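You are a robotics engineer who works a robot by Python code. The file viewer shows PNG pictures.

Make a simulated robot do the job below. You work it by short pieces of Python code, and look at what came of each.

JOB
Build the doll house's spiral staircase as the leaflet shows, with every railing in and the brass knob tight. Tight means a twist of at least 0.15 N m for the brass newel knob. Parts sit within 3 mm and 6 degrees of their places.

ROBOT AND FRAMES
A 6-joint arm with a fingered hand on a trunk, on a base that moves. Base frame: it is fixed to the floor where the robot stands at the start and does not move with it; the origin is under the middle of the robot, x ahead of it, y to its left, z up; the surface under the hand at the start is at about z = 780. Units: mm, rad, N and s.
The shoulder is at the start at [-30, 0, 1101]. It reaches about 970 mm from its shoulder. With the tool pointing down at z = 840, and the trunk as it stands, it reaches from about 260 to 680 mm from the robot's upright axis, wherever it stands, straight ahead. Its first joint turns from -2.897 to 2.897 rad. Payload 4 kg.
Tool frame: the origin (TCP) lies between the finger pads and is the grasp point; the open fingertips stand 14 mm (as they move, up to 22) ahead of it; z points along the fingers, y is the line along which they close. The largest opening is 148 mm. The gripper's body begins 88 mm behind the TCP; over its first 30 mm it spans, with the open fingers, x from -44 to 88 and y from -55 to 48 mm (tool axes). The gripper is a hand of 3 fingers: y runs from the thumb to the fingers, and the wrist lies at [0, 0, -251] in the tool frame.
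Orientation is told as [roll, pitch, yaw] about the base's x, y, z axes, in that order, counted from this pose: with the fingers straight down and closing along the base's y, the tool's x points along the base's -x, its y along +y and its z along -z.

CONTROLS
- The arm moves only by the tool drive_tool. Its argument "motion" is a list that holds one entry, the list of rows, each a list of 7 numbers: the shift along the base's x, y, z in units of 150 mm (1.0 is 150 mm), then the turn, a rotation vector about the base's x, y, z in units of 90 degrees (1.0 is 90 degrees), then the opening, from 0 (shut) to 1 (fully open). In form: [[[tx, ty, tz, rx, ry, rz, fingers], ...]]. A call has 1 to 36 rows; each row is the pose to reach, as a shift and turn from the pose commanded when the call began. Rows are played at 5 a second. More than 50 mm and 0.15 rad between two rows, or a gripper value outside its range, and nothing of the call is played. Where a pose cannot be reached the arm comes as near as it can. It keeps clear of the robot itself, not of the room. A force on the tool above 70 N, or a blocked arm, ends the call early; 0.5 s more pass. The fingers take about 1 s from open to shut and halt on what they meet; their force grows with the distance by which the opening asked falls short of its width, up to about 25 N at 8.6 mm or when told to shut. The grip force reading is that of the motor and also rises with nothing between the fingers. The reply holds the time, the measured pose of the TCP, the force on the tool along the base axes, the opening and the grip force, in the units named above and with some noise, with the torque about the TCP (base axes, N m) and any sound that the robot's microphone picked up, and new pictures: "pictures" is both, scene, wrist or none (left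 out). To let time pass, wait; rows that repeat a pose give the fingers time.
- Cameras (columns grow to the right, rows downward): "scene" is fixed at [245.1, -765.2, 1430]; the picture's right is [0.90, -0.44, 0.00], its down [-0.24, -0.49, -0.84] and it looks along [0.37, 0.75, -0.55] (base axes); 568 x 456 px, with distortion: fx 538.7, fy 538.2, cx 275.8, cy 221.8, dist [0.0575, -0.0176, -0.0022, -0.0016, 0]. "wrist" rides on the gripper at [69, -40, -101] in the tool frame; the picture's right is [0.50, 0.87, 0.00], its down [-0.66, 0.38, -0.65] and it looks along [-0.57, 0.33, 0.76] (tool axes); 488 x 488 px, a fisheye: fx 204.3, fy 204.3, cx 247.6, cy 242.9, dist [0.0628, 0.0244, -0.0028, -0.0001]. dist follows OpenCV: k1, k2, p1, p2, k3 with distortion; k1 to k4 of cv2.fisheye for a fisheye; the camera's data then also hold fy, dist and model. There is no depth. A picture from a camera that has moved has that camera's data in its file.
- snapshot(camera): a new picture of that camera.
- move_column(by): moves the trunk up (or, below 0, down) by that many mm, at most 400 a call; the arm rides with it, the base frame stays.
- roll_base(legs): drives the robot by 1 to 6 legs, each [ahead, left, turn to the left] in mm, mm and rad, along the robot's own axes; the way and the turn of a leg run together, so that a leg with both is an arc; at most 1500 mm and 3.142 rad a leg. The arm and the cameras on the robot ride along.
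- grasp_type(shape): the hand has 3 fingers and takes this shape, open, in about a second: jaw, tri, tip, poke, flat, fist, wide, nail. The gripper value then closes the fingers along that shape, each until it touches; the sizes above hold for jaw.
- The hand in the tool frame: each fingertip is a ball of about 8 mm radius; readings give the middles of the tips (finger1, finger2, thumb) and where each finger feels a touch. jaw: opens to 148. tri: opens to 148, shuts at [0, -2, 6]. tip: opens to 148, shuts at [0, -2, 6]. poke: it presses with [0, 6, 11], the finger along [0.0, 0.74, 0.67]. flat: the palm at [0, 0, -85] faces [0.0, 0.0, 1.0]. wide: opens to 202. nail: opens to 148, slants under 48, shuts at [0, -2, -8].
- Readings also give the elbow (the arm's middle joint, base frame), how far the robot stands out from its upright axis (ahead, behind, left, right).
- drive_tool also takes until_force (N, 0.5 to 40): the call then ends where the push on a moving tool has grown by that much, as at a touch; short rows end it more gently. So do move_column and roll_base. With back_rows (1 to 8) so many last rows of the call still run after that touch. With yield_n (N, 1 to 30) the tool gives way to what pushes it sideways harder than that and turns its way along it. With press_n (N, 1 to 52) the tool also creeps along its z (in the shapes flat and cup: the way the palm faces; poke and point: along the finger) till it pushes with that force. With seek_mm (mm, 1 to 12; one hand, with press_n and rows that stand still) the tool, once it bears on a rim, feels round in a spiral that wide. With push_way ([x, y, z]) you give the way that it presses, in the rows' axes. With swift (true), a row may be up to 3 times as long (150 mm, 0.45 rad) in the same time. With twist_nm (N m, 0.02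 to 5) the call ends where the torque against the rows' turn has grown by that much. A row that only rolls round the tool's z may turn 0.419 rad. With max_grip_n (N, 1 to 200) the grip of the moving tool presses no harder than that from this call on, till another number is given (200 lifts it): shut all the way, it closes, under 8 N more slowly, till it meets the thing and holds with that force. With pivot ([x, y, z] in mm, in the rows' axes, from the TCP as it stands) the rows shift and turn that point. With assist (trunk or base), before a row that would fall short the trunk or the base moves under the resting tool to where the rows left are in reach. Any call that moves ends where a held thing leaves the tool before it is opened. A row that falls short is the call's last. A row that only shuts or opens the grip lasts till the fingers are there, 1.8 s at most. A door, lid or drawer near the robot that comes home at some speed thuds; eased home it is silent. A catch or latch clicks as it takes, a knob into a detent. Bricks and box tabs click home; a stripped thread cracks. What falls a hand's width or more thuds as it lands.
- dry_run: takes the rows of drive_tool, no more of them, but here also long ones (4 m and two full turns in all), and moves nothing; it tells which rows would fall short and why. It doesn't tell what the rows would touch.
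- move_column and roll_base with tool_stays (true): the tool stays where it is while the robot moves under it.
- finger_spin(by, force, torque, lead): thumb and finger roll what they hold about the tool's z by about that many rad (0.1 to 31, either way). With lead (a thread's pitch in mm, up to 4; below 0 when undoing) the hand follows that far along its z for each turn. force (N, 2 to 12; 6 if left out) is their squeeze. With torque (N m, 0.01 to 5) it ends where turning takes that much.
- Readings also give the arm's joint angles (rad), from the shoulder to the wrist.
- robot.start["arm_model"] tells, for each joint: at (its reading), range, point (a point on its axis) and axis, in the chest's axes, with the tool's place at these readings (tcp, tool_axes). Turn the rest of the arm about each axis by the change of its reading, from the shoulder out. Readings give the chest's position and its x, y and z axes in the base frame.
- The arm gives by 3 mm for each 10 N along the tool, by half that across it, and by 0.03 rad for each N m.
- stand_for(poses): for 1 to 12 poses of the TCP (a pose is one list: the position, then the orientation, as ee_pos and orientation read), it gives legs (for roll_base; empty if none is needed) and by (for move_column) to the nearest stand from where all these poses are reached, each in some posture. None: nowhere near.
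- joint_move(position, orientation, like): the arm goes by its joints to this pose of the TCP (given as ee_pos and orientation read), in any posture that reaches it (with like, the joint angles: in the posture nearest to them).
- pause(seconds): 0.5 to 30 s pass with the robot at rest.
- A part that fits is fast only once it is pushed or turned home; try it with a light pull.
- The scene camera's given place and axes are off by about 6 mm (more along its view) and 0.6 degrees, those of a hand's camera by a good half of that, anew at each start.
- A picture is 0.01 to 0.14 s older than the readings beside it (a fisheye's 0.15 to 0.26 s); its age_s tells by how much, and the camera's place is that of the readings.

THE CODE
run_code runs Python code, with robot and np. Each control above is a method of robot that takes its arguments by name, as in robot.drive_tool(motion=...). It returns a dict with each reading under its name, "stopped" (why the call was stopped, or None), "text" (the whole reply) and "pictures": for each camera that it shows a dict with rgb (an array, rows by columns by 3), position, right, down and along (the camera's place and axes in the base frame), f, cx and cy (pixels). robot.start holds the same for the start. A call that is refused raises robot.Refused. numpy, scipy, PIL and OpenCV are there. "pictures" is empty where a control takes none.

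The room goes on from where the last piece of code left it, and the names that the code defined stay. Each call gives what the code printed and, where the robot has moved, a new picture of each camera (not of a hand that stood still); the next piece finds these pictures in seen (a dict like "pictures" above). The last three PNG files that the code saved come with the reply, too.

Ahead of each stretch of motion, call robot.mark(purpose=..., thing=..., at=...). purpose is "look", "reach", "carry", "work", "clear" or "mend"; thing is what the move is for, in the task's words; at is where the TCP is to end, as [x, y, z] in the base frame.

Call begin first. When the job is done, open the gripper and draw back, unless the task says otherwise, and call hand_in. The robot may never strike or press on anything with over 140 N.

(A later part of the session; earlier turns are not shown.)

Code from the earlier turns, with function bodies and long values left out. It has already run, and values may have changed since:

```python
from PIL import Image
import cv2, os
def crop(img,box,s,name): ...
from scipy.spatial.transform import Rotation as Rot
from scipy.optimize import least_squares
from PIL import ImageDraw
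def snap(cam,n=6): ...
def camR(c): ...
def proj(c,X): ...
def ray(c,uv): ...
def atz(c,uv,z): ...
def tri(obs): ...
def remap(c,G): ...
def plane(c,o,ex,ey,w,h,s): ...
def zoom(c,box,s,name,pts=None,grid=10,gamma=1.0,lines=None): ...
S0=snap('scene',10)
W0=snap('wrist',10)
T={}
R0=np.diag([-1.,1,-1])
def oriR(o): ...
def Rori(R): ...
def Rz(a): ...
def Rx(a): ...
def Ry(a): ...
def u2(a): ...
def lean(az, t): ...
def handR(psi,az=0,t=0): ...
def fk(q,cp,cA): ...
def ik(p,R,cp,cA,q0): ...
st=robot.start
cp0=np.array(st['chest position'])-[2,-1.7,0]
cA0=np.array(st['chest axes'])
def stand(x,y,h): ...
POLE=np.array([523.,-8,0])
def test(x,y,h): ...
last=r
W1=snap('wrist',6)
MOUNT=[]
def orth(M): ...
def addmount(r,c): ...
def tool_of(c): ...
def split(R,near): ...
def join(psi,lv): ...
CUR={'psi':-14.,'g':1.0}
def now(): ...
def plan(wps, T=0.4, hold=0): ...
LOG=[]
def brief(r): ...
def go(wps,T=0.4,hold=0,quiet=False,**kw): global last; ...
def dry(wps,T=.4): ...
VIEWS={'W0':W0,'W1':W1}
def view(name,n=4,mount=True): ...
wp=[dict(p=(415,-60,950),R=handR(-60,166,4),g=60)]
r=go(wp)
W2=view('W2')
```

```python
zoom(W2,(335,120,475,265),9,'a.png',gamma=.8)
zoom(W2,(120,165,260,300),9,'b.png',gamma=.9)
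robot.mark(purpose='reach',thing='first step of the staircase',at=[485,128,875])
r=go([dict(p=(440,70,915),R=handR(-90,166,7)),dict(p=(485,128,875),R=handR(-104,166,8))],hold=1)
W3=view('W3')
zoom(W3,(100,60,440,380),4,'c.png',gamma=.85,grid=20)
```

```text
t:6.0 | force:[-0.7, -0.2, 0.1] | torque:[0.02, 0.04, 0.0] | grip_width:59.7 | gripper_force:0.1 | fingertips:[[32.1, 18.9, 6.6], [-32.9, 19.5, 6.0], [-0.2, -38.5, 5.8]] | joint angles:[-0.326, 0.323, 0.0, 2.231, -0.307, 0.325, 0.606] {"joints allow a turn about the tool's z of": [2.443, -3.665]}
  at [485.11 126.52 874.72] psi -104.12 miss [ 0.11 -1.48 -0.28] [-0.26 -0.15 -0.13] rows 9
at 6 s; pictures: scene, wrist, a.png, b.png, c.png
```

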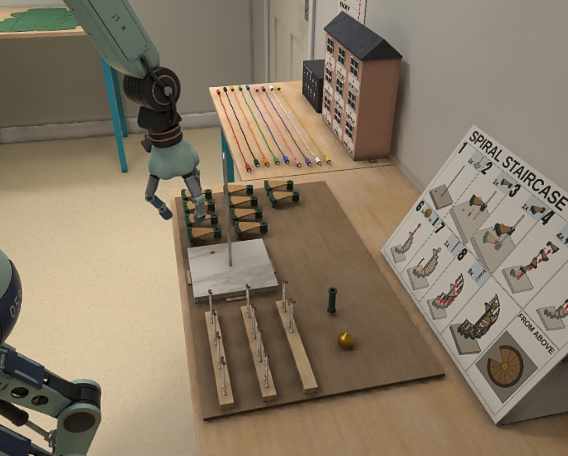

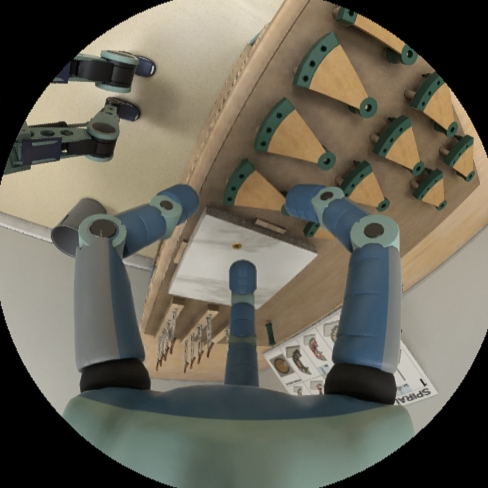

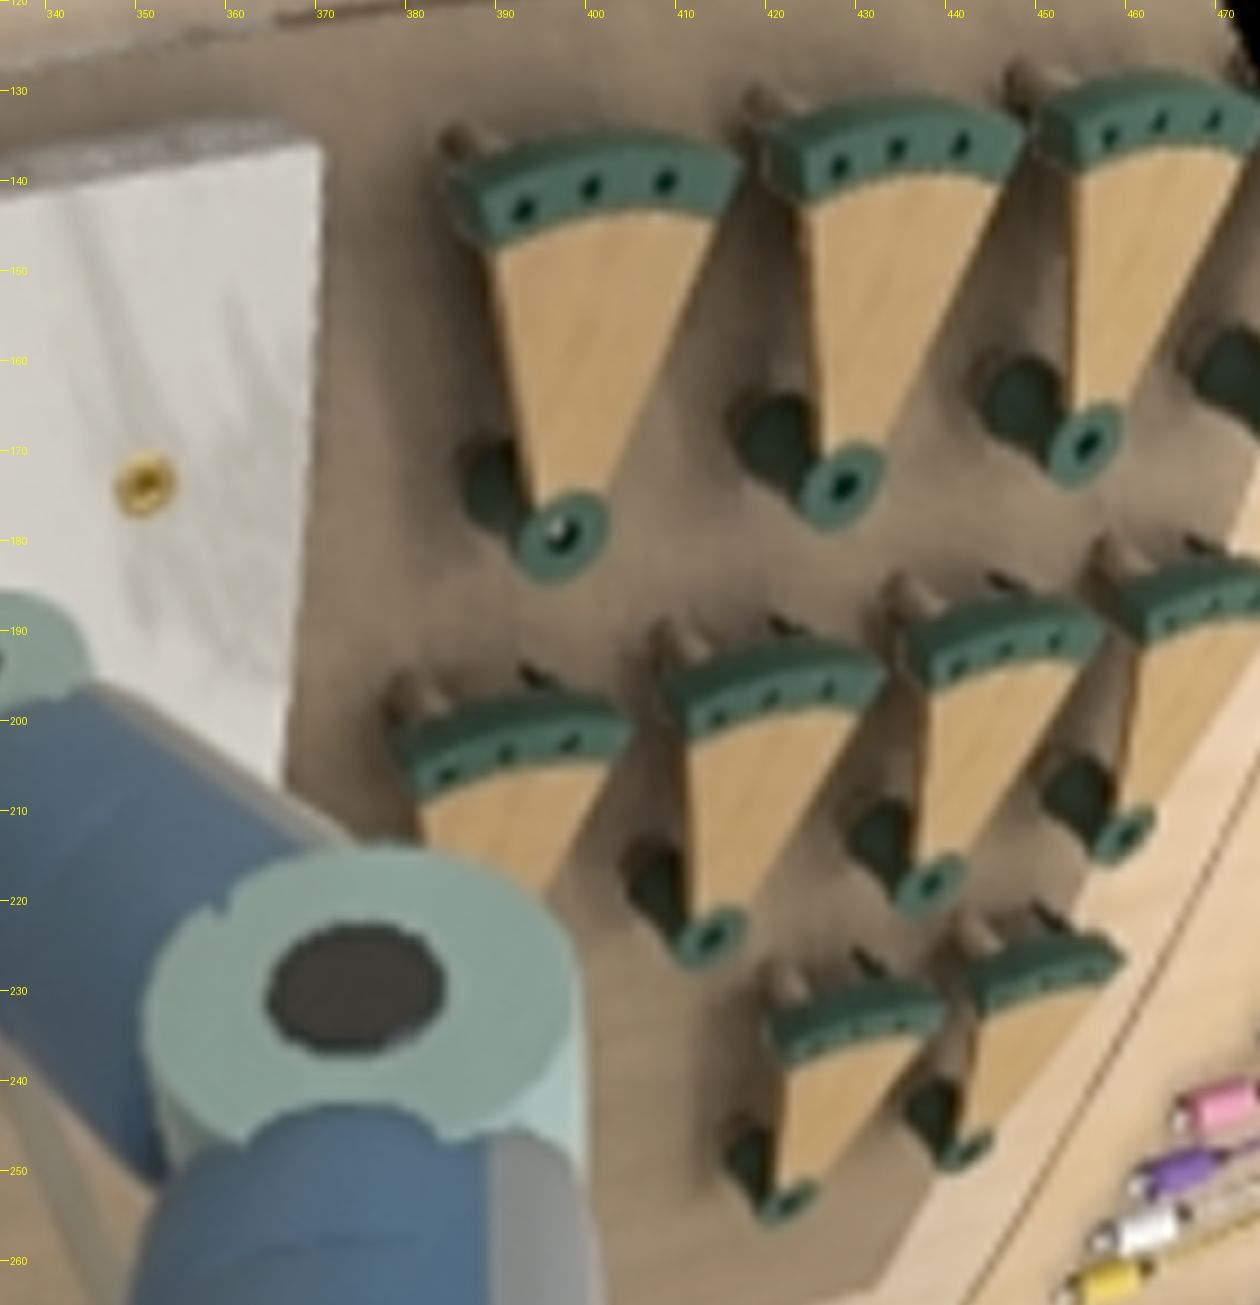

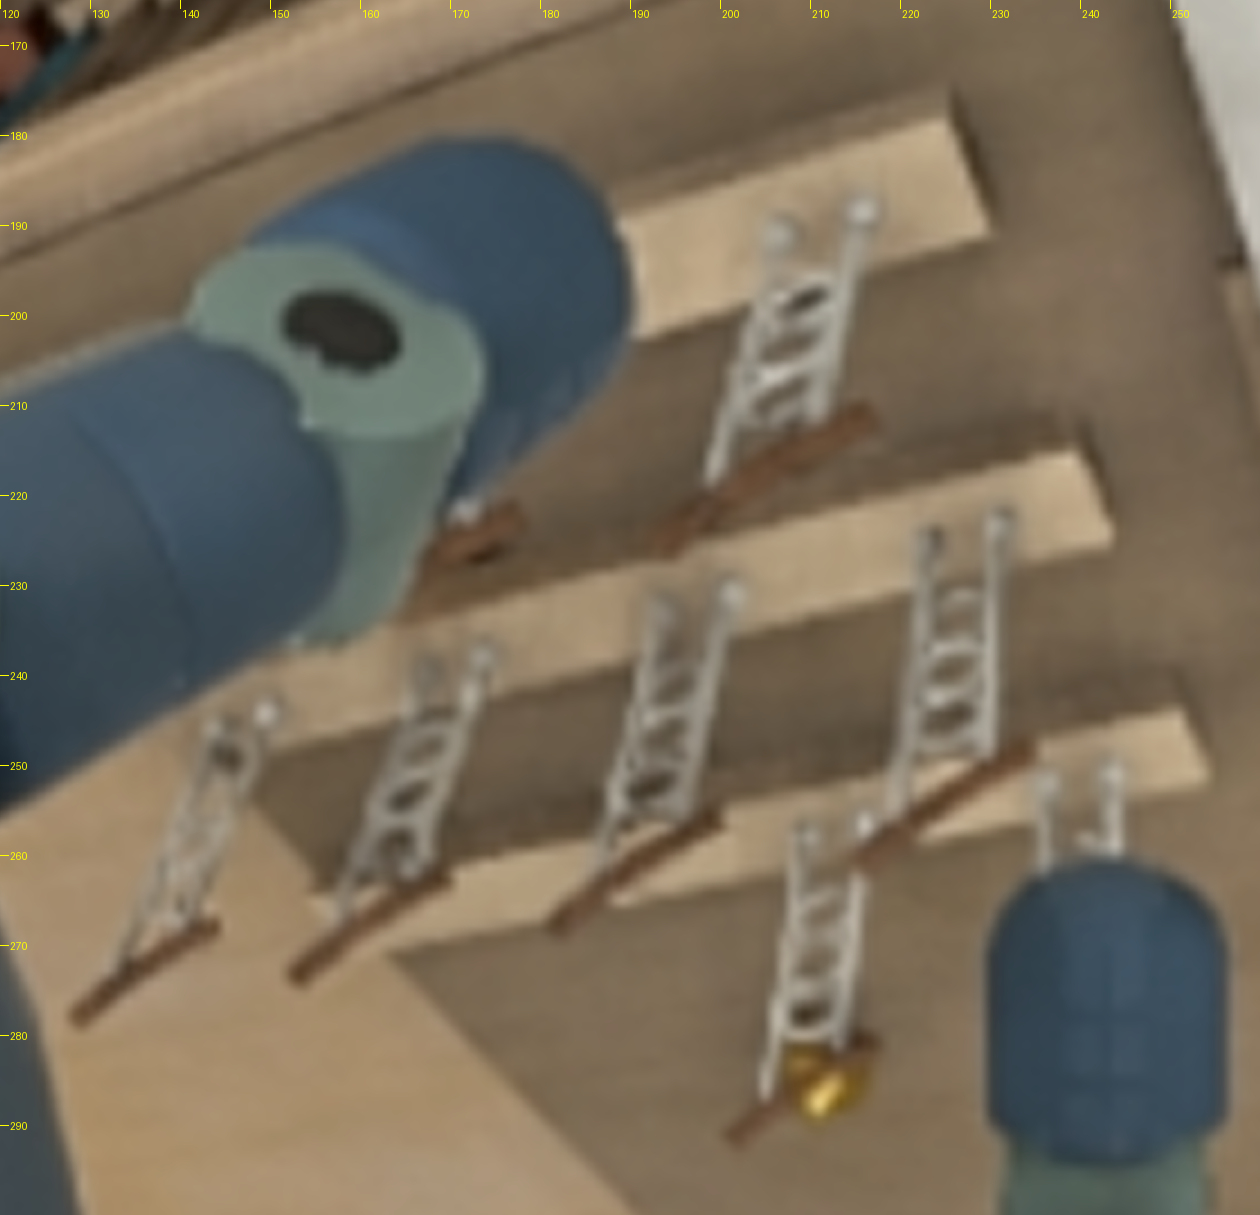

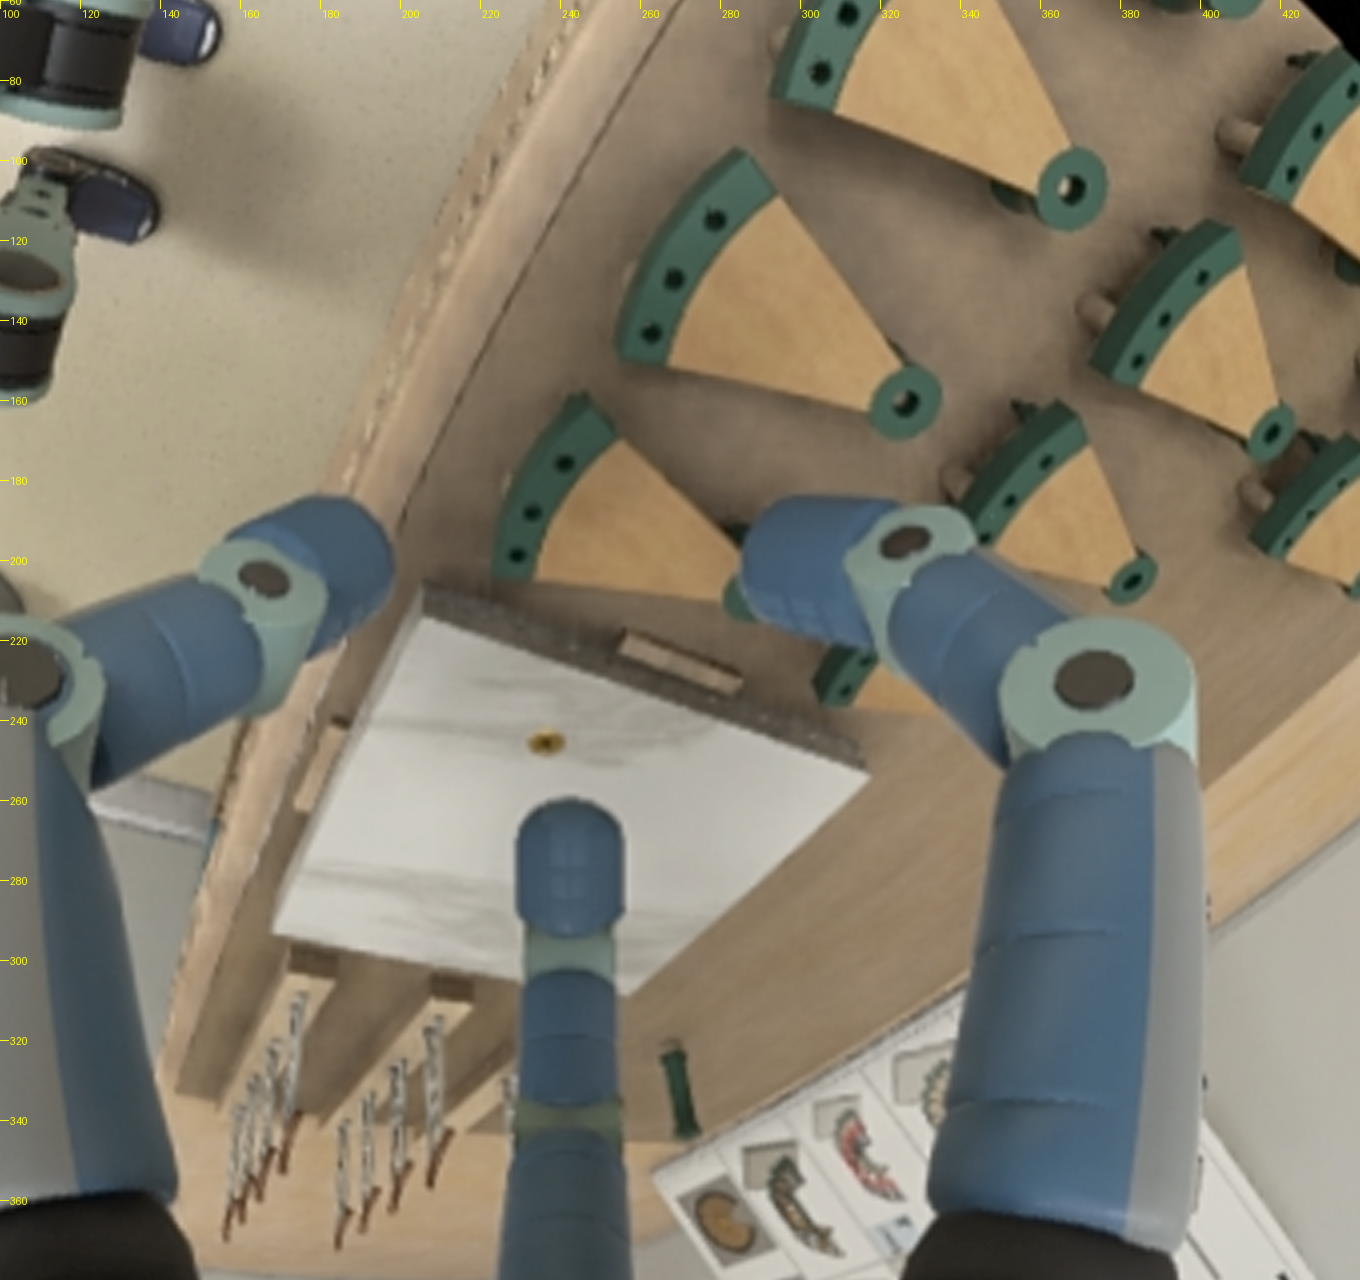

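```python
def top(c,cen,z,half,s,name=None,pts=None,grid=10,gamma=.8,lines=None):
    # top view: picture right = +x, up = +y
    hx,hy=(half,half) if np.isscalar(half) else half
    im=plane(c,(cen[0]-hx,cen[1]+hy,z),(1,0,0),(0,-1,0),2*hx,2*hy,s)
    im=Image.fromarray((255*(im/255.)**gamma).astype(np.uint8));d=ImageDraw.Draw(im)
    f=lambda p:((p[0]-cen[0]+hx)*s-.5,(cen[1]+hy-p[1])*s-.5)
    if grid:
        for x in range(int(np.ceil((cen[0]-hx)/grid))*grid,int(cen[0]+hx),grid):
            X=f((x,0))[0];d.line([(X,0),(X,8)],fill=(255,255,0));d.text((X+2,8),str(x),fill=(255,255,0))
        for y in range(int(np.ceil((cen[1]-hy)/grid))*grid,int(cen[1]+hy),grid):
            Y=f((0,y))[1];d.line([(0,Y),(8,Y)],fill=(255,255,0));d.text((10,Y-5),str(y),fill=(255,255,0))
    if pts is not None:
        for p in pts:
            X,Y=f(p);d.ellipse([X-1.5,Y-1.5,X+1.5,Y+1.5],fill=(255,0,0))
    if lines is not None:
        for L in lines: d.line([f(p) for p in L],fill=(255,0,255))
    if name: im.save(name)
    return im
def dark(c,uv,rad=3.0):
    g=c['f32'].mean(2);uv=np.array(uv,float)
    for it in range(6):
        u,v=np.meshgrid(np.arange(-rad,rad+.01,.25),np.arange(-rad,rad+.01,.25));m=u*u+v*v<=rad*rad
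        a=cv2.remap(g,(u+uv[0]).astype(np.float32),(v+uv[1]).astype(np.float32),cv2.INTER_CUBIC)
        lo=a[m].min();hi=np.percentile(a[m],70);w=np.clip(lo+.7*(hi-lo)-a,0,None)*m
        uv=uv+np.array([(w*u).sum(),(w*v).sum()])/w.sum()
    return uv
F={}
def add(n,v,uv,rad=None):
    c=VIEWS[v];F.setdefault(n,{})[v]=dark(c,uv,rad) if rad else np.array(uv,float)
VIEWS['S0']=S0
for n,a,b in [('A1h0',(408.9,140.2),(241.3,175.7)),('A1h1',(400.6,140.8),(233.1,188)),('A1h2',(393.2,143.2),(229.4,198.7)),
 ('A2h0',(441.7,136),(279,114.8)),('A2h1',(434.6,136.6),(268.7,129.6)),('A2h2',(428.2,138.5),(263.1,143.2)),('A2c',(428.8,174),(326.3,160.3)),
 ('A3h1',(463.8,133.5),(312,63.3)),('A3h2',(458.2,135),(305.2,78)),('A3c',(455.7,169.2),(368,107)),
 ('B2h0',(426.9,196.4),(361.6,175.2)),('B2h1',(420.6,197.6),(352.7,185)),('B2c',(414.2,224.2),(383,205.2)),
 ('B3h0',(452,191.2),(400.7,129.2)),('B3h1',(446.5,192.2),(391.2,139.7)),('B3h2',(441.4,194),(384.6,150)),('B3c',(438.3,218.3),(418,168)),('sock',(351.2,173.8),(236.6,245.6))]:
    add(n,'W2',a,2.2);add(n,'W3',b,3.2)
    print(n,*tri([(VIEWS[v],u) for v,u in F[n].items()]))
top(W3,(560,190),816,(110,110),6,'a.png');top(W2,(560,190),816,(110,110),6,'b.png')
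zoom(W3,(330,40,488,230),7,'c.png',gamma=.7)
```

```text
A1h0 [483.62 137.73 817.1 ] [array([ 0.  , -0.05]), array([0.1 , 0.03])]
A1h1 [479.83 125.17 817.38] [array([ 0.01, -0.04]), array([0.09, 0.03])]
A1h2 [479.13 114.16 817.28] [array([ 0.01, -0.05]), array([0.09, 0.04])]
A2h0 [496.75 191.91 817.05] [array([-0.02,  0.07]), array([-0.04, -0.12])]
A2h1 [493.09 179.35 817.13] [array([-0.01,  0.04]), array([ 0.01, -0.07])]
A2h2 [492.16 168.28 817.45] [array([-0.01,  0.06]), array([-0.03, -0.09])]
A2c [550.21 170.   817.2 ] [array([0.02, 0.26]), array([-0.29, -0.33])]
A3h1 [506.07 233.41 817.38] [array([-0.04, -0.02]), array([ 0.12, -0.04])]
A3h2 [505.23 222.46 817.41] [array([-0.04,  0.1 ]), array([-0.07, -0.19])]
A3c [563.52 224.45 816.8 ] [array([-0.02,  0.23]), array([-0.26, -0.36])]
B2h0 [592.7  168.71 817.49] [array([-0.04, -0.01]), array([ 0.08, -0.05])]
B2h1 [589.39 156.39 817.15] [array([-0.01,  0.06]), array([-0.02, -0.12])]
B2c [646.01 146.68 817.19] [array([-0.01,  0.06]), array([-0.02, -0.12])]
B3h0 [605.92 222.91 817.22] [array([-0.05,  0.07]), array([ 0.01, -0.17])]
B3h1 [602.35 210.43 817.16] [array([-0.04,  0.05]), array([ 0.02, -0.14])]
B3h2 [601.61 199.33 817.06] [array([-0.03,  0.08]), array([-0.03, -0.17])]
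B3c [658.96 200.87 817.22] [array([-0.02,  0.1 ]), array([-0.06, -0.19])]
sock [501.48  51.87 810.47] [array([0.04, 0.14]), array([-0.12, -0.11])]
at 6 s; pictures: a.png, b.png, c.png
```

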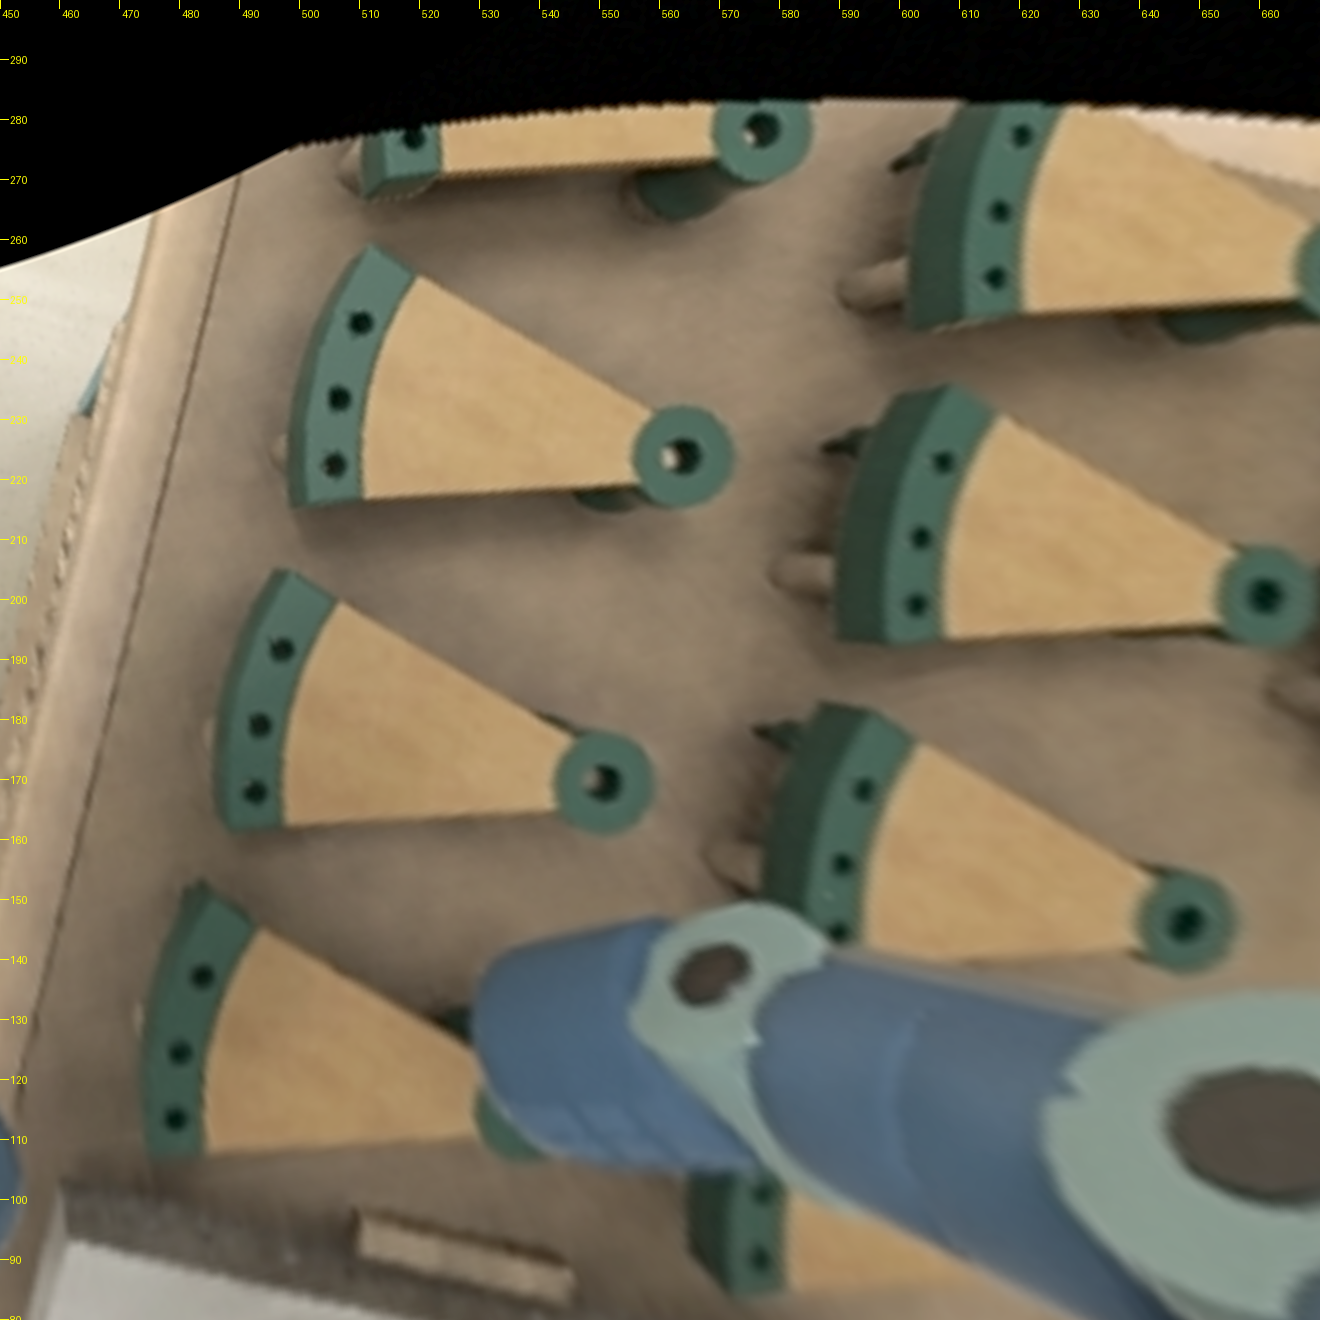

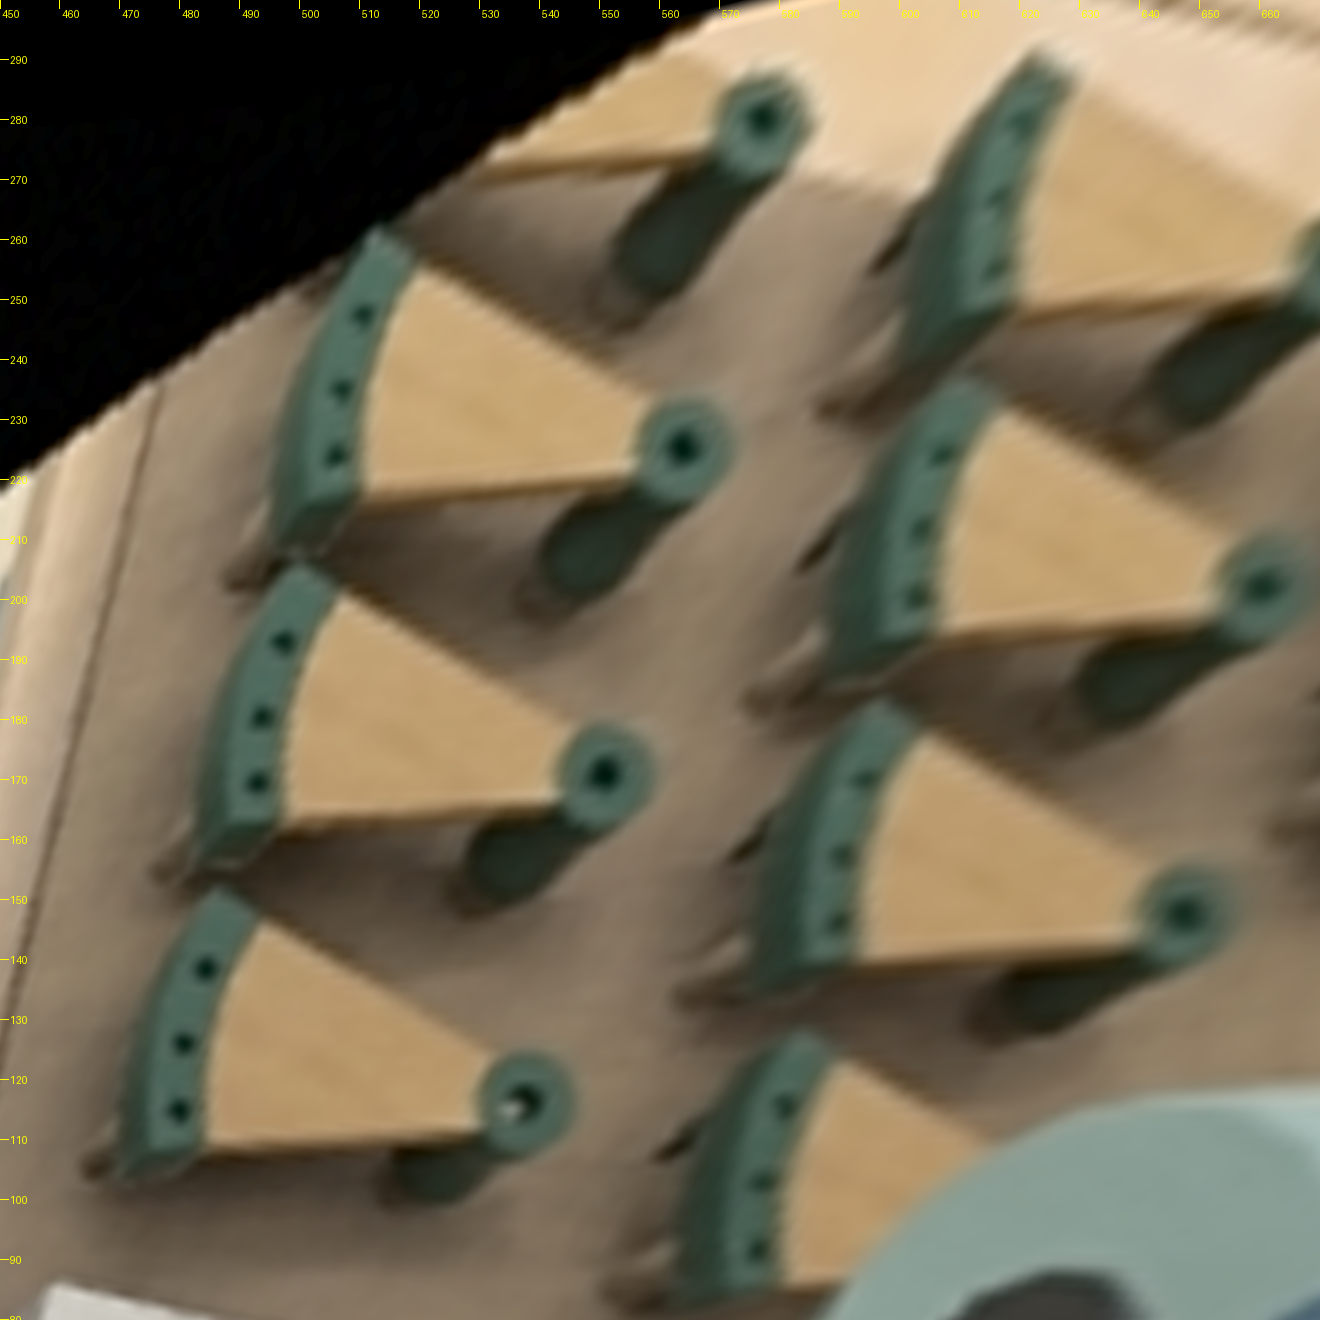

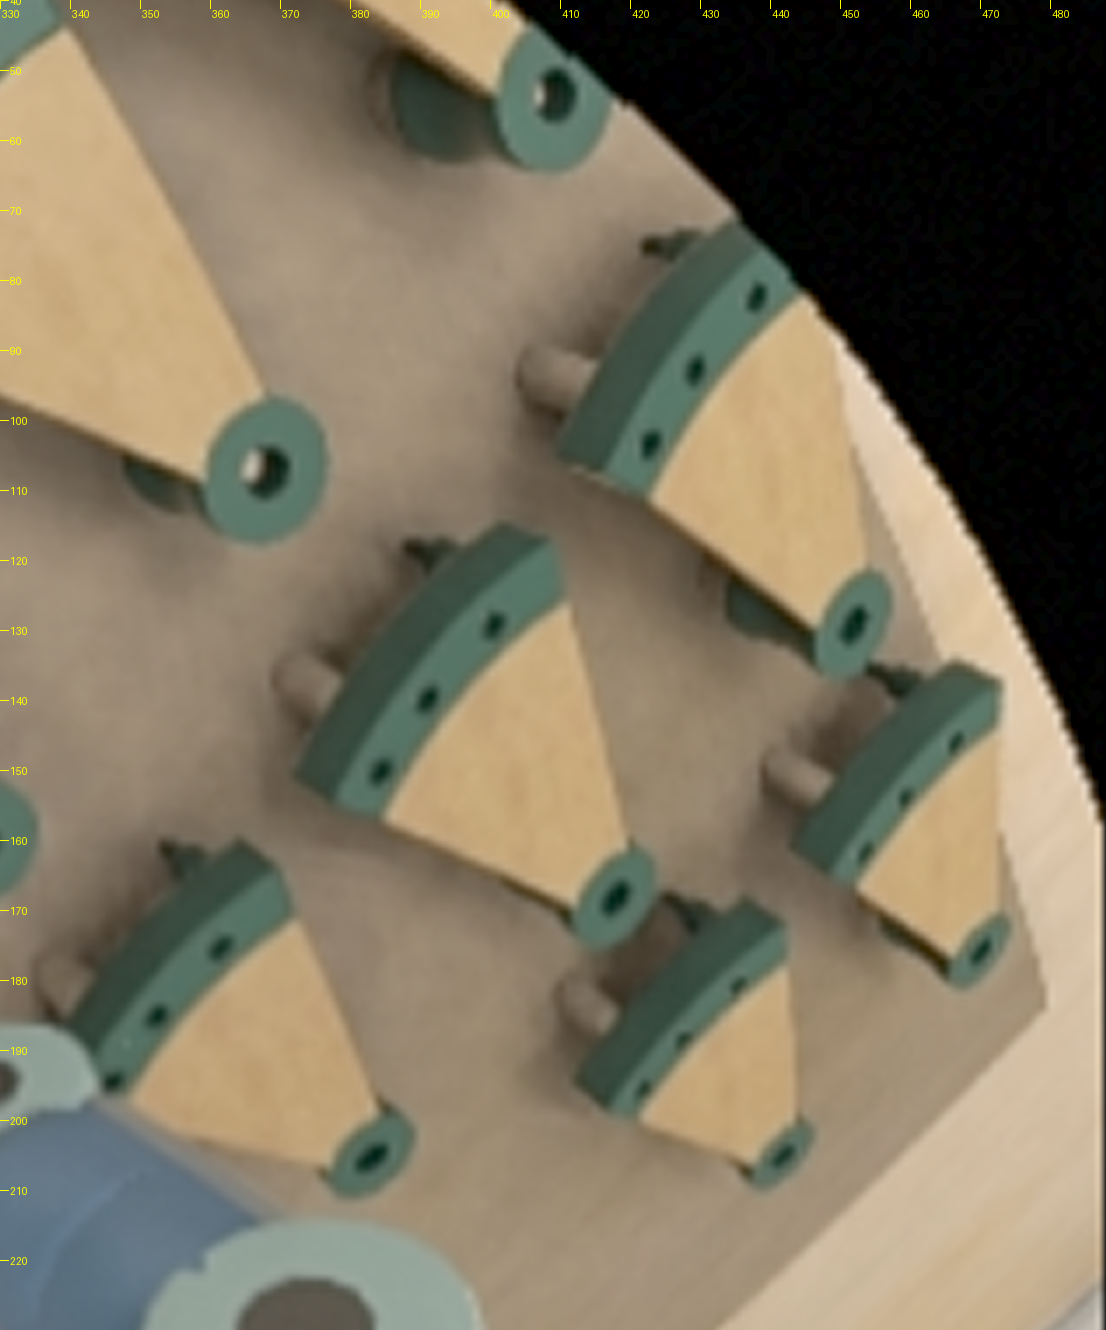

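```python
CAL={'w':np.zeros(6),'s':np.zeros(6)}
def cal(c,x=None):
    if x is None: x=CAL['w' if c['model']=='fisheye' else 's']
    C=orth(camR(c));d=dict(c);d['position']=c['position']+C.T@x[:3]
    C2=Rot.from_rotvec(np.radians(x[3:6])).as_matrix()@C;d['right'],d['down'],d['along']=C2
    return d
def samp(c,uv):
    uv=np.asarray(uv,np.float32);return cv2.remap(c['f32'],uv[...,0].reshape(-1,uv.shape[-2]),uv[...,1].reshape(-1,uv.shape[-2]),cv2.INTER_CUBIC).reshape(uv.shape[:-1]+(3,))
def edge(c,uv,n,rng=3,wv=(1/3,1/3,1/3),sign=0):
    # offset (px) of the strongest edge along n
    s=np.arange(-rng-1.5,rng+1.51,.25);t=np.stack([-n[:,1],n[:,0]],1)
    a=sum(samp(c,uv[:,None,:]+s[None,:,None]*n[:,None,:]+k*t[:,None,:]) for k in(-.6,0,.6))/3@np.array(wv)
    g=(a[:,4:]-a[:,:-4]);sg=s[2:-2];g=np.abs(g) if sign==0 else g*sign
    gg=np.where(np.abs(sg)[None]<=rng,g,-1e9);i=gg.argmax(1);out=[];stren=[]
    for k in range(len(uv)):
        w=np.clip(g[k]-.4*g[k,i[k]],0,None)*(np.abs(sg-sg[i[k]])<=1.3);out.append((w*sg).sum()/max(w.sum(),1e-9));stren.append(g[k,i[k]])
    return np.array(out),np.array(stren)
def lineplane(c,a,b,rng=2.5,f0=.08,f1=.6,**kw):
    ra,rb=ray(c,a),ray(c,b);pts=proj(c,c['position']+100*np.array([ra+(rb-ra)*t for t in np.linspace(f0,f1,14)]))
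    t=np.gradient(pts,axis=0);t/=np.linalg.norm(t,axis=1)[:,None];n=np.stack([-t[:,1],t[:,0]],1)
    o,s=edge(c,pts,n,rng,**kw);q=pts+o[:,None]*n;Rr=np.array([ray(c,p) for p in q]);w=np.ones(len(q))
    for it in range(5):
        N=np.linalg.svd(Rr*w[:,None])[2][-1];e=Rr@N*c['f'];w=1/(1+(e/.3)**2)
    return N
def corner(c,p,a,b,**kw):
    d=np.cross(lineplane(c,p,a,**kw),lineplane(c,p,b,**kw));d*=np.sign(d@ray(c,p));return proj(c,c['position']+100*d/np.linalg.norm(d))
S3=snap('scene',6);VIEWS['S0']=S3
mc={'S0':[(194,296.7),(278,284.2),(261.8,237.7),(186.5,248.3)],'W0':[(299.8,235),(247.3,272.2),(287.7,297.3),(336.5,269)],
'W2':[(249.5,161.5),(274.3,246.7),(364,229),(370.7,136.3)],'W3':[(168,292.7),(256.5,309),(317.5,253.7),(206,214)]}
print([proj(W1,T[k]) for k in('m_nl','m_nr','m_fr','m_fl','sock','pole','knob')])
zoom(W1,(150,125,390,330),5.5,'a.png',gamma=.9)
for v,cs in mc.items():
    for i in range(4):
        if (v,i) in [('W2',2),('W3',1)]: continue
        q=corner(VIEWS[v],cs[i],cs[i-1],cs[(i+1)%4],f1=.4,wv=(0,0,1));F.setdefault(f'm{i}',{})[v]=q;print(v,i,q-cs[i])
zoom(S3,(170,170,310,270),9,'b.png',gamma=.7)
```

```text
[array([315.78, 208.76]), array([270.07, 259.83]), array([319.36, 280.05]), array([365.5, 239.5]), array([342.61, 249.56]), array([318.56, 250.07]), array([193.66, 255.01])]
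S0 0 [-0.72  0.39]
S0 1 [0.19 0.71]
S0 2 [-0.34  0.13]
S0 3 [ 0.01 -0.69]
W0 0 [0.   0.05]
W0 1 [-0.39  0.12]
W0 2 [ 0.2  -0.05]
W0 3 [0.19 0.38]
W2 0 [-0.37  0.27]
W2 1 [0.2  0.35]
W2 3 [ 0.07 -0.3 ]
W3 0 [-0.79  0.38]
W3 2 [0.78 0.11]
W3 3 [-0.76 -0.2 ]
at 6 s; pictures: a.png, b.png
```

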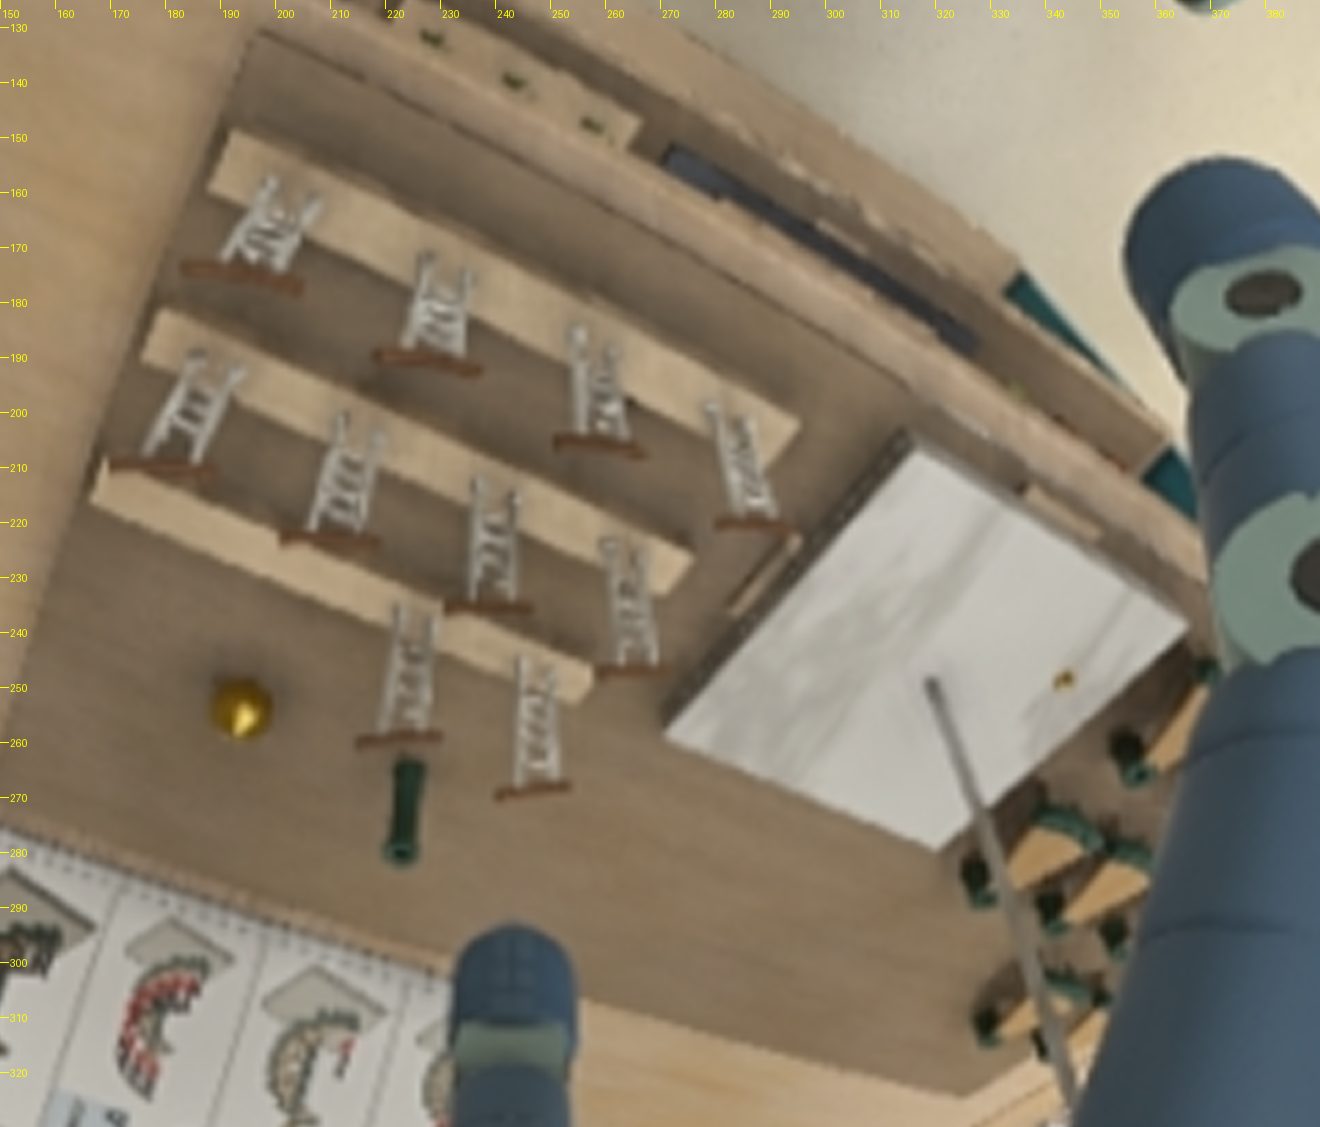

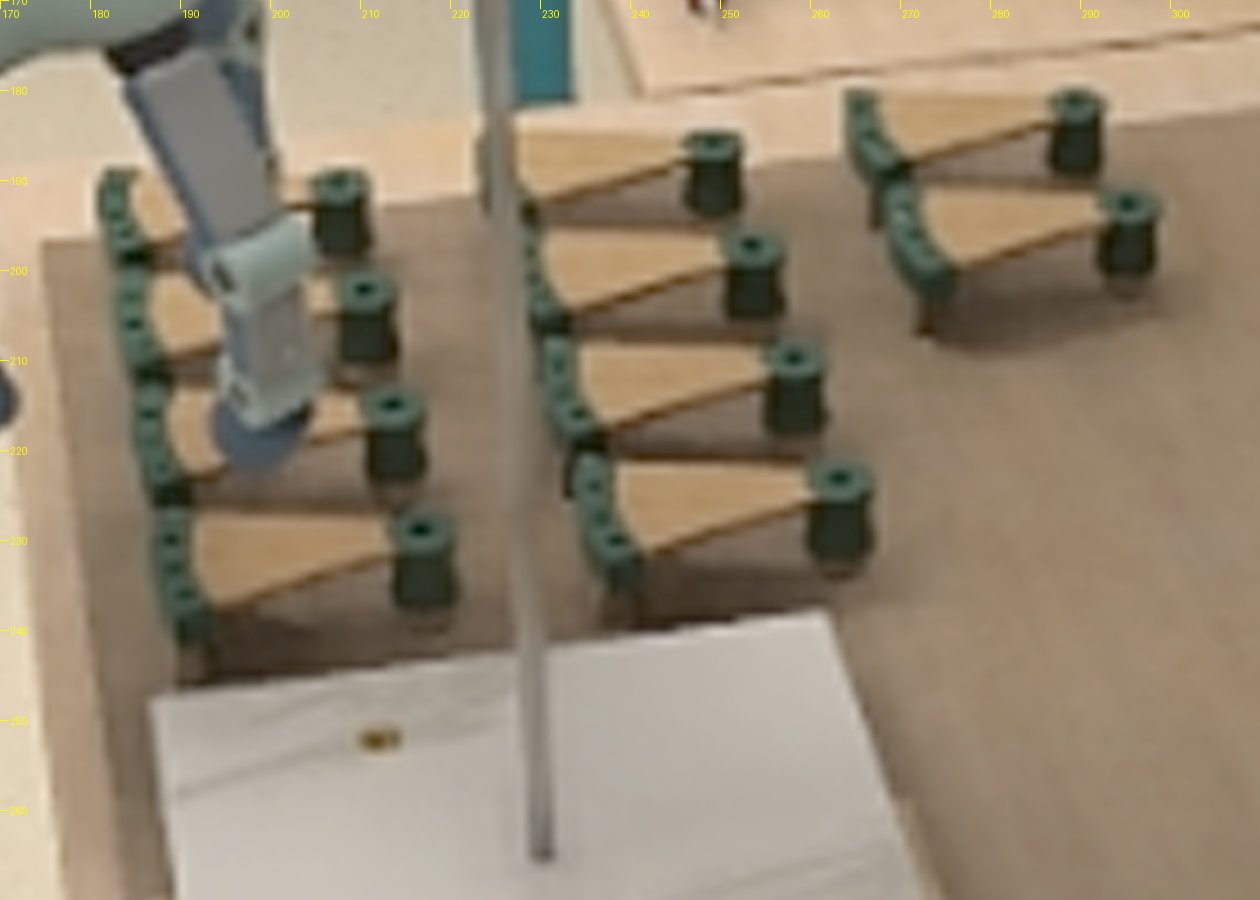

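```python
cs=[(316.8,205.7),(270.6,258.7),(320,279.5),(366.3,238.8)]
for i in range(4): F[f'm{i}']['W1']=corner(W1,cs[i],cs[i-1],cs[(i+1)%4],f1=.4,wv=(0,0,1))
def blob(c,uv,rad,fn):
    d=dict(c);a=c['f32'];d['f32']=np.repeat(fn(a)[...,None],3,2).astype(np.float32);return dark(d,uv,rad)
blue=lambda a:a[...,2]
for v,uv,rad in [('S0',(212.1,252.1),4),('W0',(314.5,274.2),3.5),('W1',(343.5,248.7),3.5),('W2',(351.2,173.8),5.5),('W3',(236.6,245.6),7)]:
    F['sock'][v]=blob(VIEWS[v],uv,rad,blue)
def circfit(c,uv,r0,wv=(0,0,1),rng=2,sign=0):
    uv=np.array(uv,float);a=np.linspace(0,2*np.pi,32,endpoint=False);n=np.stack([np.cos(a),np.sin(a)],1)
    for it in range(3):
        o,s=edge(c,uv+r0*n,n,rng,wv,sign);A=np.c_[n,np.ones(32),np.cos(2*a),np.sin(2*a)]
        x=least_squares(lambda x:A@x-o,np.zeros(5),loss='soft_l1',f_scale=.2).x;uv=uv+x[:2];r0+=x[2]
    return uv,r0
for v,uv,r0 in [('S0',(345.2,339.8),7.8),('W0',(175.5,255),5.2),('W1',(194,254),5.6)]:
    q,rr=circfit(VIEWS[v],uv,r0,(-1,0,1),sign=1);F.setdefault('knob',{})[v]=q;print(v,q,rr)
for n,uv in [('A2c',(213.6,214.9)),('A3c',(210.5,202.1)),('B2c',(258.1,209.7)),('B3c',(253.5,197.1)),('A1c',(216.7,228.8)),('B1c',(263.3,223.2)),('A4c',(207.8,190.5)),('B4c',(249.2,185.8)),('C1c',(295.3,192.6)),('C2c',(289.7,181.5)),('A1h0',(189,229.8)),('A1h2',(190.7,236))]:
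    add(n,'S0',uv,1.8)
add('B4c','W3',(452,129),3);add('C1c','W3',(441.8,205),2.5);add('C2c','W3',(470,175.7),2.2)
add('B4c','W2',(459.8,212.8),1.8);add('C1c','W2',(422.3,253.3),1.8)
for n,v,uv,r0 in [('A2c','W3',(326.3,160.3),9),('A3c','W3',(368,107),9.4),('A1c','W2',(397.4,179.6),5),('A2c','W2',(428.7,174),4.7),('A3c','W2',(455.4,169.2),4.4)]:
    q,rr=circfit(VIEWS[v],uv,r0,(1,0,0),sign=1 if v=='W3' else 0,rng=1.5);print(n,v,q,F[n].get(v),rr)
    if v=='W3' or n=='A1c': F[n][v]=q
# rack corners
rk={'S0':[[(219.2,404),(233.3,402),(215.7,309.5),(204.2,311.3)],[(262.5,396),(276.3,393.8),(251,304.4),(239.8,306)],[(304,388.2),(317.6,386),(286,299),(275,300.7)]],
'W0':[[(201,159.2),(193.2,168),(274.7,233.5),(282.5,227.3)],[(179.5,186),(173.5,193.8),(252.5,250),(259.2,245)],[(162.5,208.7),(157.8,215.5),(233.3,265),(239.3,260)]],
'W1':[[(192,148.3),(187.5,159),(288.5,211),(295.5,202)],[(179.3,181),(175.5,190),(270.7,233.7),(276.2,226.8)],[(169.5,208),(166.5,216),(255,253),(259.5,247)]],
'W2':[[None,None,(230,190.8),(225,178)],[None,None,(244,224.5),(239.7,215)],[None,None,(254.5,251),(251.5,243.7)]]}
for v,L in rk.items():
    for j in range(3):
        for i in range(4):
            if L[j][i] is None or (v=='W1' and j==2 and i in(0,3)) or (v in('S0','W0','W1') and i==2 and not(j==2 and v!='S0')): continue
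            F.setdefault(f'k{j}{i}',{})[v]=np.array(L[j][i])
def BA(loose=('W2',),prior=(3,.35,6,.6),show=True):
    names=[n for n in F if len(F[n])>=2];X0=np.array([tri([(cal(VIEWS[v]),u) for v,u in F[n].items()])[0] for n in names])
    obs={}
    for i,n in enumerate(names):
        for v,u in F[n].items(): obs.setdefault(v,[]).append((i,u,.45 if n[0]=='k' else .18))
    vs=[v for v in obs if v[0]=='W']
    def f(x,det=False):
        X=x[12+6*len(vs):].reshape(-1,3);res=[x[:3]/prior[0],x[3:6]/prior[1],x[6:9]/prior[2],x[9:12]/prior[3]];D={}
        for v,o in obs.items():
            if v[0]=='W':
                dx=x[12+6*vs.index(v):][:6];c=cal(VIEWS[v],x[:6]+dx);res.append(dx/np.repeat([.5,.1] if v in loose else [.06,.01],3))
            else: c=cal(VIEWS[v],x[6:12])
            e=proj(c,X[[a[0] for a in o]])-np.array([a[1] for a in o]);D[v]=e;res.append((e/np.array([a[2] for a in o])[:,None]).ravel())
        for grp in (['m0','m1','m2','m3','sock'],[n for n in names if n[0] in'ABC'],[n for n in names if n[0]=='k']):
            z=X[[names.index(n) for n in grp],2];res.append((z-z.mean())/.15)
        return D if det else np.concatenate(res)
    s=least_squares(f,np.r_[CAL['w'],CAL['s'],np.zeros(6*len(vs)),X0.ravel()],loss='soft_l1',f_scale=1.5,x_scale='jac')
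    CAL['w']=s.x[:6];CAL['s']=s.x[6:12];cov=np.linalg.inv(s.jac.T@s.jac)
    print('w',CAL['w'],'+-',np.sqrt(np.diag(cov))[:6]);print('s',CAL['s'],'+-',np.sqrt(np.diag(cov))[6:12])
    for v,e in f(s.x,True).items(): print(v,len(e),np.sqrt((e**2).mean()).round(2),np.abs(e).max().round(2),s.x[12+6*vs.index(v):][:6] if v in vs else '')
    return dict(zip(names,s.x[12+6*len(vs):].reshape(-1,3)))
PT=BA()
for n,X in PT.items(): print(n,X)
c=cal(W3);p,R=tool_of(W3);print('cam in tool',R.T@(c['position']-p));print(proj(c,p+np.array(W3['tips'])@R.T))
```

```text
S0 [345.8  340.08] 7.122700225309634
W0 [174.46 255.11] 4.127854424095202
W1 [192.55 254.36] 4.005324822781147
A2c W3 [326.37 160.77] [327.26 161.08] 9.01047473120226
A3c W3 [367.82 107.46] [368.98 107.27] 9.709680664882674
A1c W2 [397.47 179.72] None 5.0170108670518605
A2c W2 [428.42 174.12] [428.78 174.05] 4.5980521585607965
A3c W2 [455.36 169.5 ] [455.79 169.37] 4.198875478900226
w [ 5.53  5.16  3.57 -0.08  0.18 -0.16] +- [1.27 2.69 3.03 0.07 0.15 0.15]
s [-2.31 -4.4  -4.46 -0.03 -0.03 -0.16] +- [2.98 3.61 3.42 0.09 0.19 0.15]
W2 28 0.13 0.58 [-0.65 -0.09 -0.33  0.14  0.16  0.04]
W3 24 0.05 0.16 [ 0.    0.01 -0.02  0.   -0.    0.  ]
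S0 25 0.13 0.41 
W0 16 0.29 0.77 [ 0.02 -0.06 -0.01 -0.01 -0.01  0.  ]
W1 14 0.37 0.91 [-0.02  0.05  0.03  0.01  0.01 -0.  ]
A1h0 [489.33 134.85 822.  ]
A1h1 [485.62 122.56 822.08]
A1h2 [484.88 111.79 822.06]
A2h0 [502.46 187.81 822.04]
A2h1 [498.82 175.54 822.05]
A2h2 [497.95 164.7  822.11]
A2c [554.28 166.01 822.04]
A3h1 [511.79 228.48 822.08]
A3h2 [511.04 217.72 822.09]
A3c [567.2  218.74 822.07]
B2h0 [596.54 164.67 822.08]
B2h1 [593.09 152.63 822.03]
B2c [648.58 142.84 822.01]
B3h0 [609.61 217.7  822.05]
B3h1 [605.99 205.47 822.05]
B3h2 [605.18 194.61 822.03]
B3c [661.52 195.89 822.06]
sock [507.09  50.4  814.98]
m0 [431.19 -59.27 814.94]
m1 [577.88 -95.68 814.93]
m2 [613.72  51.78 814.97]
m3 [467.53  87.28 814.99]
knob [ 615.63 -260.17  810.31]
A1c [541.11 112.56 822.08]
B4c [674.53 248.76 822.09]
C1c [755.81 172.77 822.  ]
C2c [768.53 225.84 822.08]
k00 [ 390.45 -286.02  810.35]
k01 [ 409.49 -291.42  810.34]
k03 [436.6  -97.52 810.32]
k10 [ 450.52 -300.62  810.34]
k11 [ 469.65 -305.75  810.34]
k13 [ 496.49 -112.25  810.34]
k20 [ 509.93 -314.78  810.34]
k21 [ 529.18 -319.95  810.33]
k23 [ 555.99 -126.76  810.31]
k22 [ 574.5  -130.99  810.32]
cam in tool [  65.89  -31.68 -101.74]
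[[293.6  193.18]
 [241.71 261.2 ]
 [182.95 193.71]]
at 6 s; pictures: none, as the robot has not moved
```

```python
def ballpts(c,X,r,n=40):
    d=X-c['position'];d/=np.linalg.norm(d);a=np.cross(d,[.3,.5,.8]);a/=np.linalg.norm(a);b=np.cross(d,a);t=np.linspace(0,2*np.pi,n)
    return proj(c,X+r*(np.cos(t)[:,None]*a+np.sin(t)[:,None]*b))
W0['tips']=st['fingertips']
ims=[]
for W,box in((W3,(130,160,350,310)),(W0,(70,140,420,330))):
    p,R=tool_of(W);c=cal(W,np.array([4.,0,0,0,0,0]))
    zoom(W,box,1400/(box[2]-box[0]),'a.png' if W is W3 else 'b.png',lines=[ballpts(c,p+R@np.array(t),8) for t in W['tips']],gamma=.7)
p,R=tool_of(W0);c=cal(S0)
zoom(S0,(65,190,215,335),8,'c.png',lines=[ballpts(c,p+R@np.array(t),8) for t in W0['tips']],gamma=.7)
```

```text
at 6 s; pictures: a.png, b.png, c.png
```

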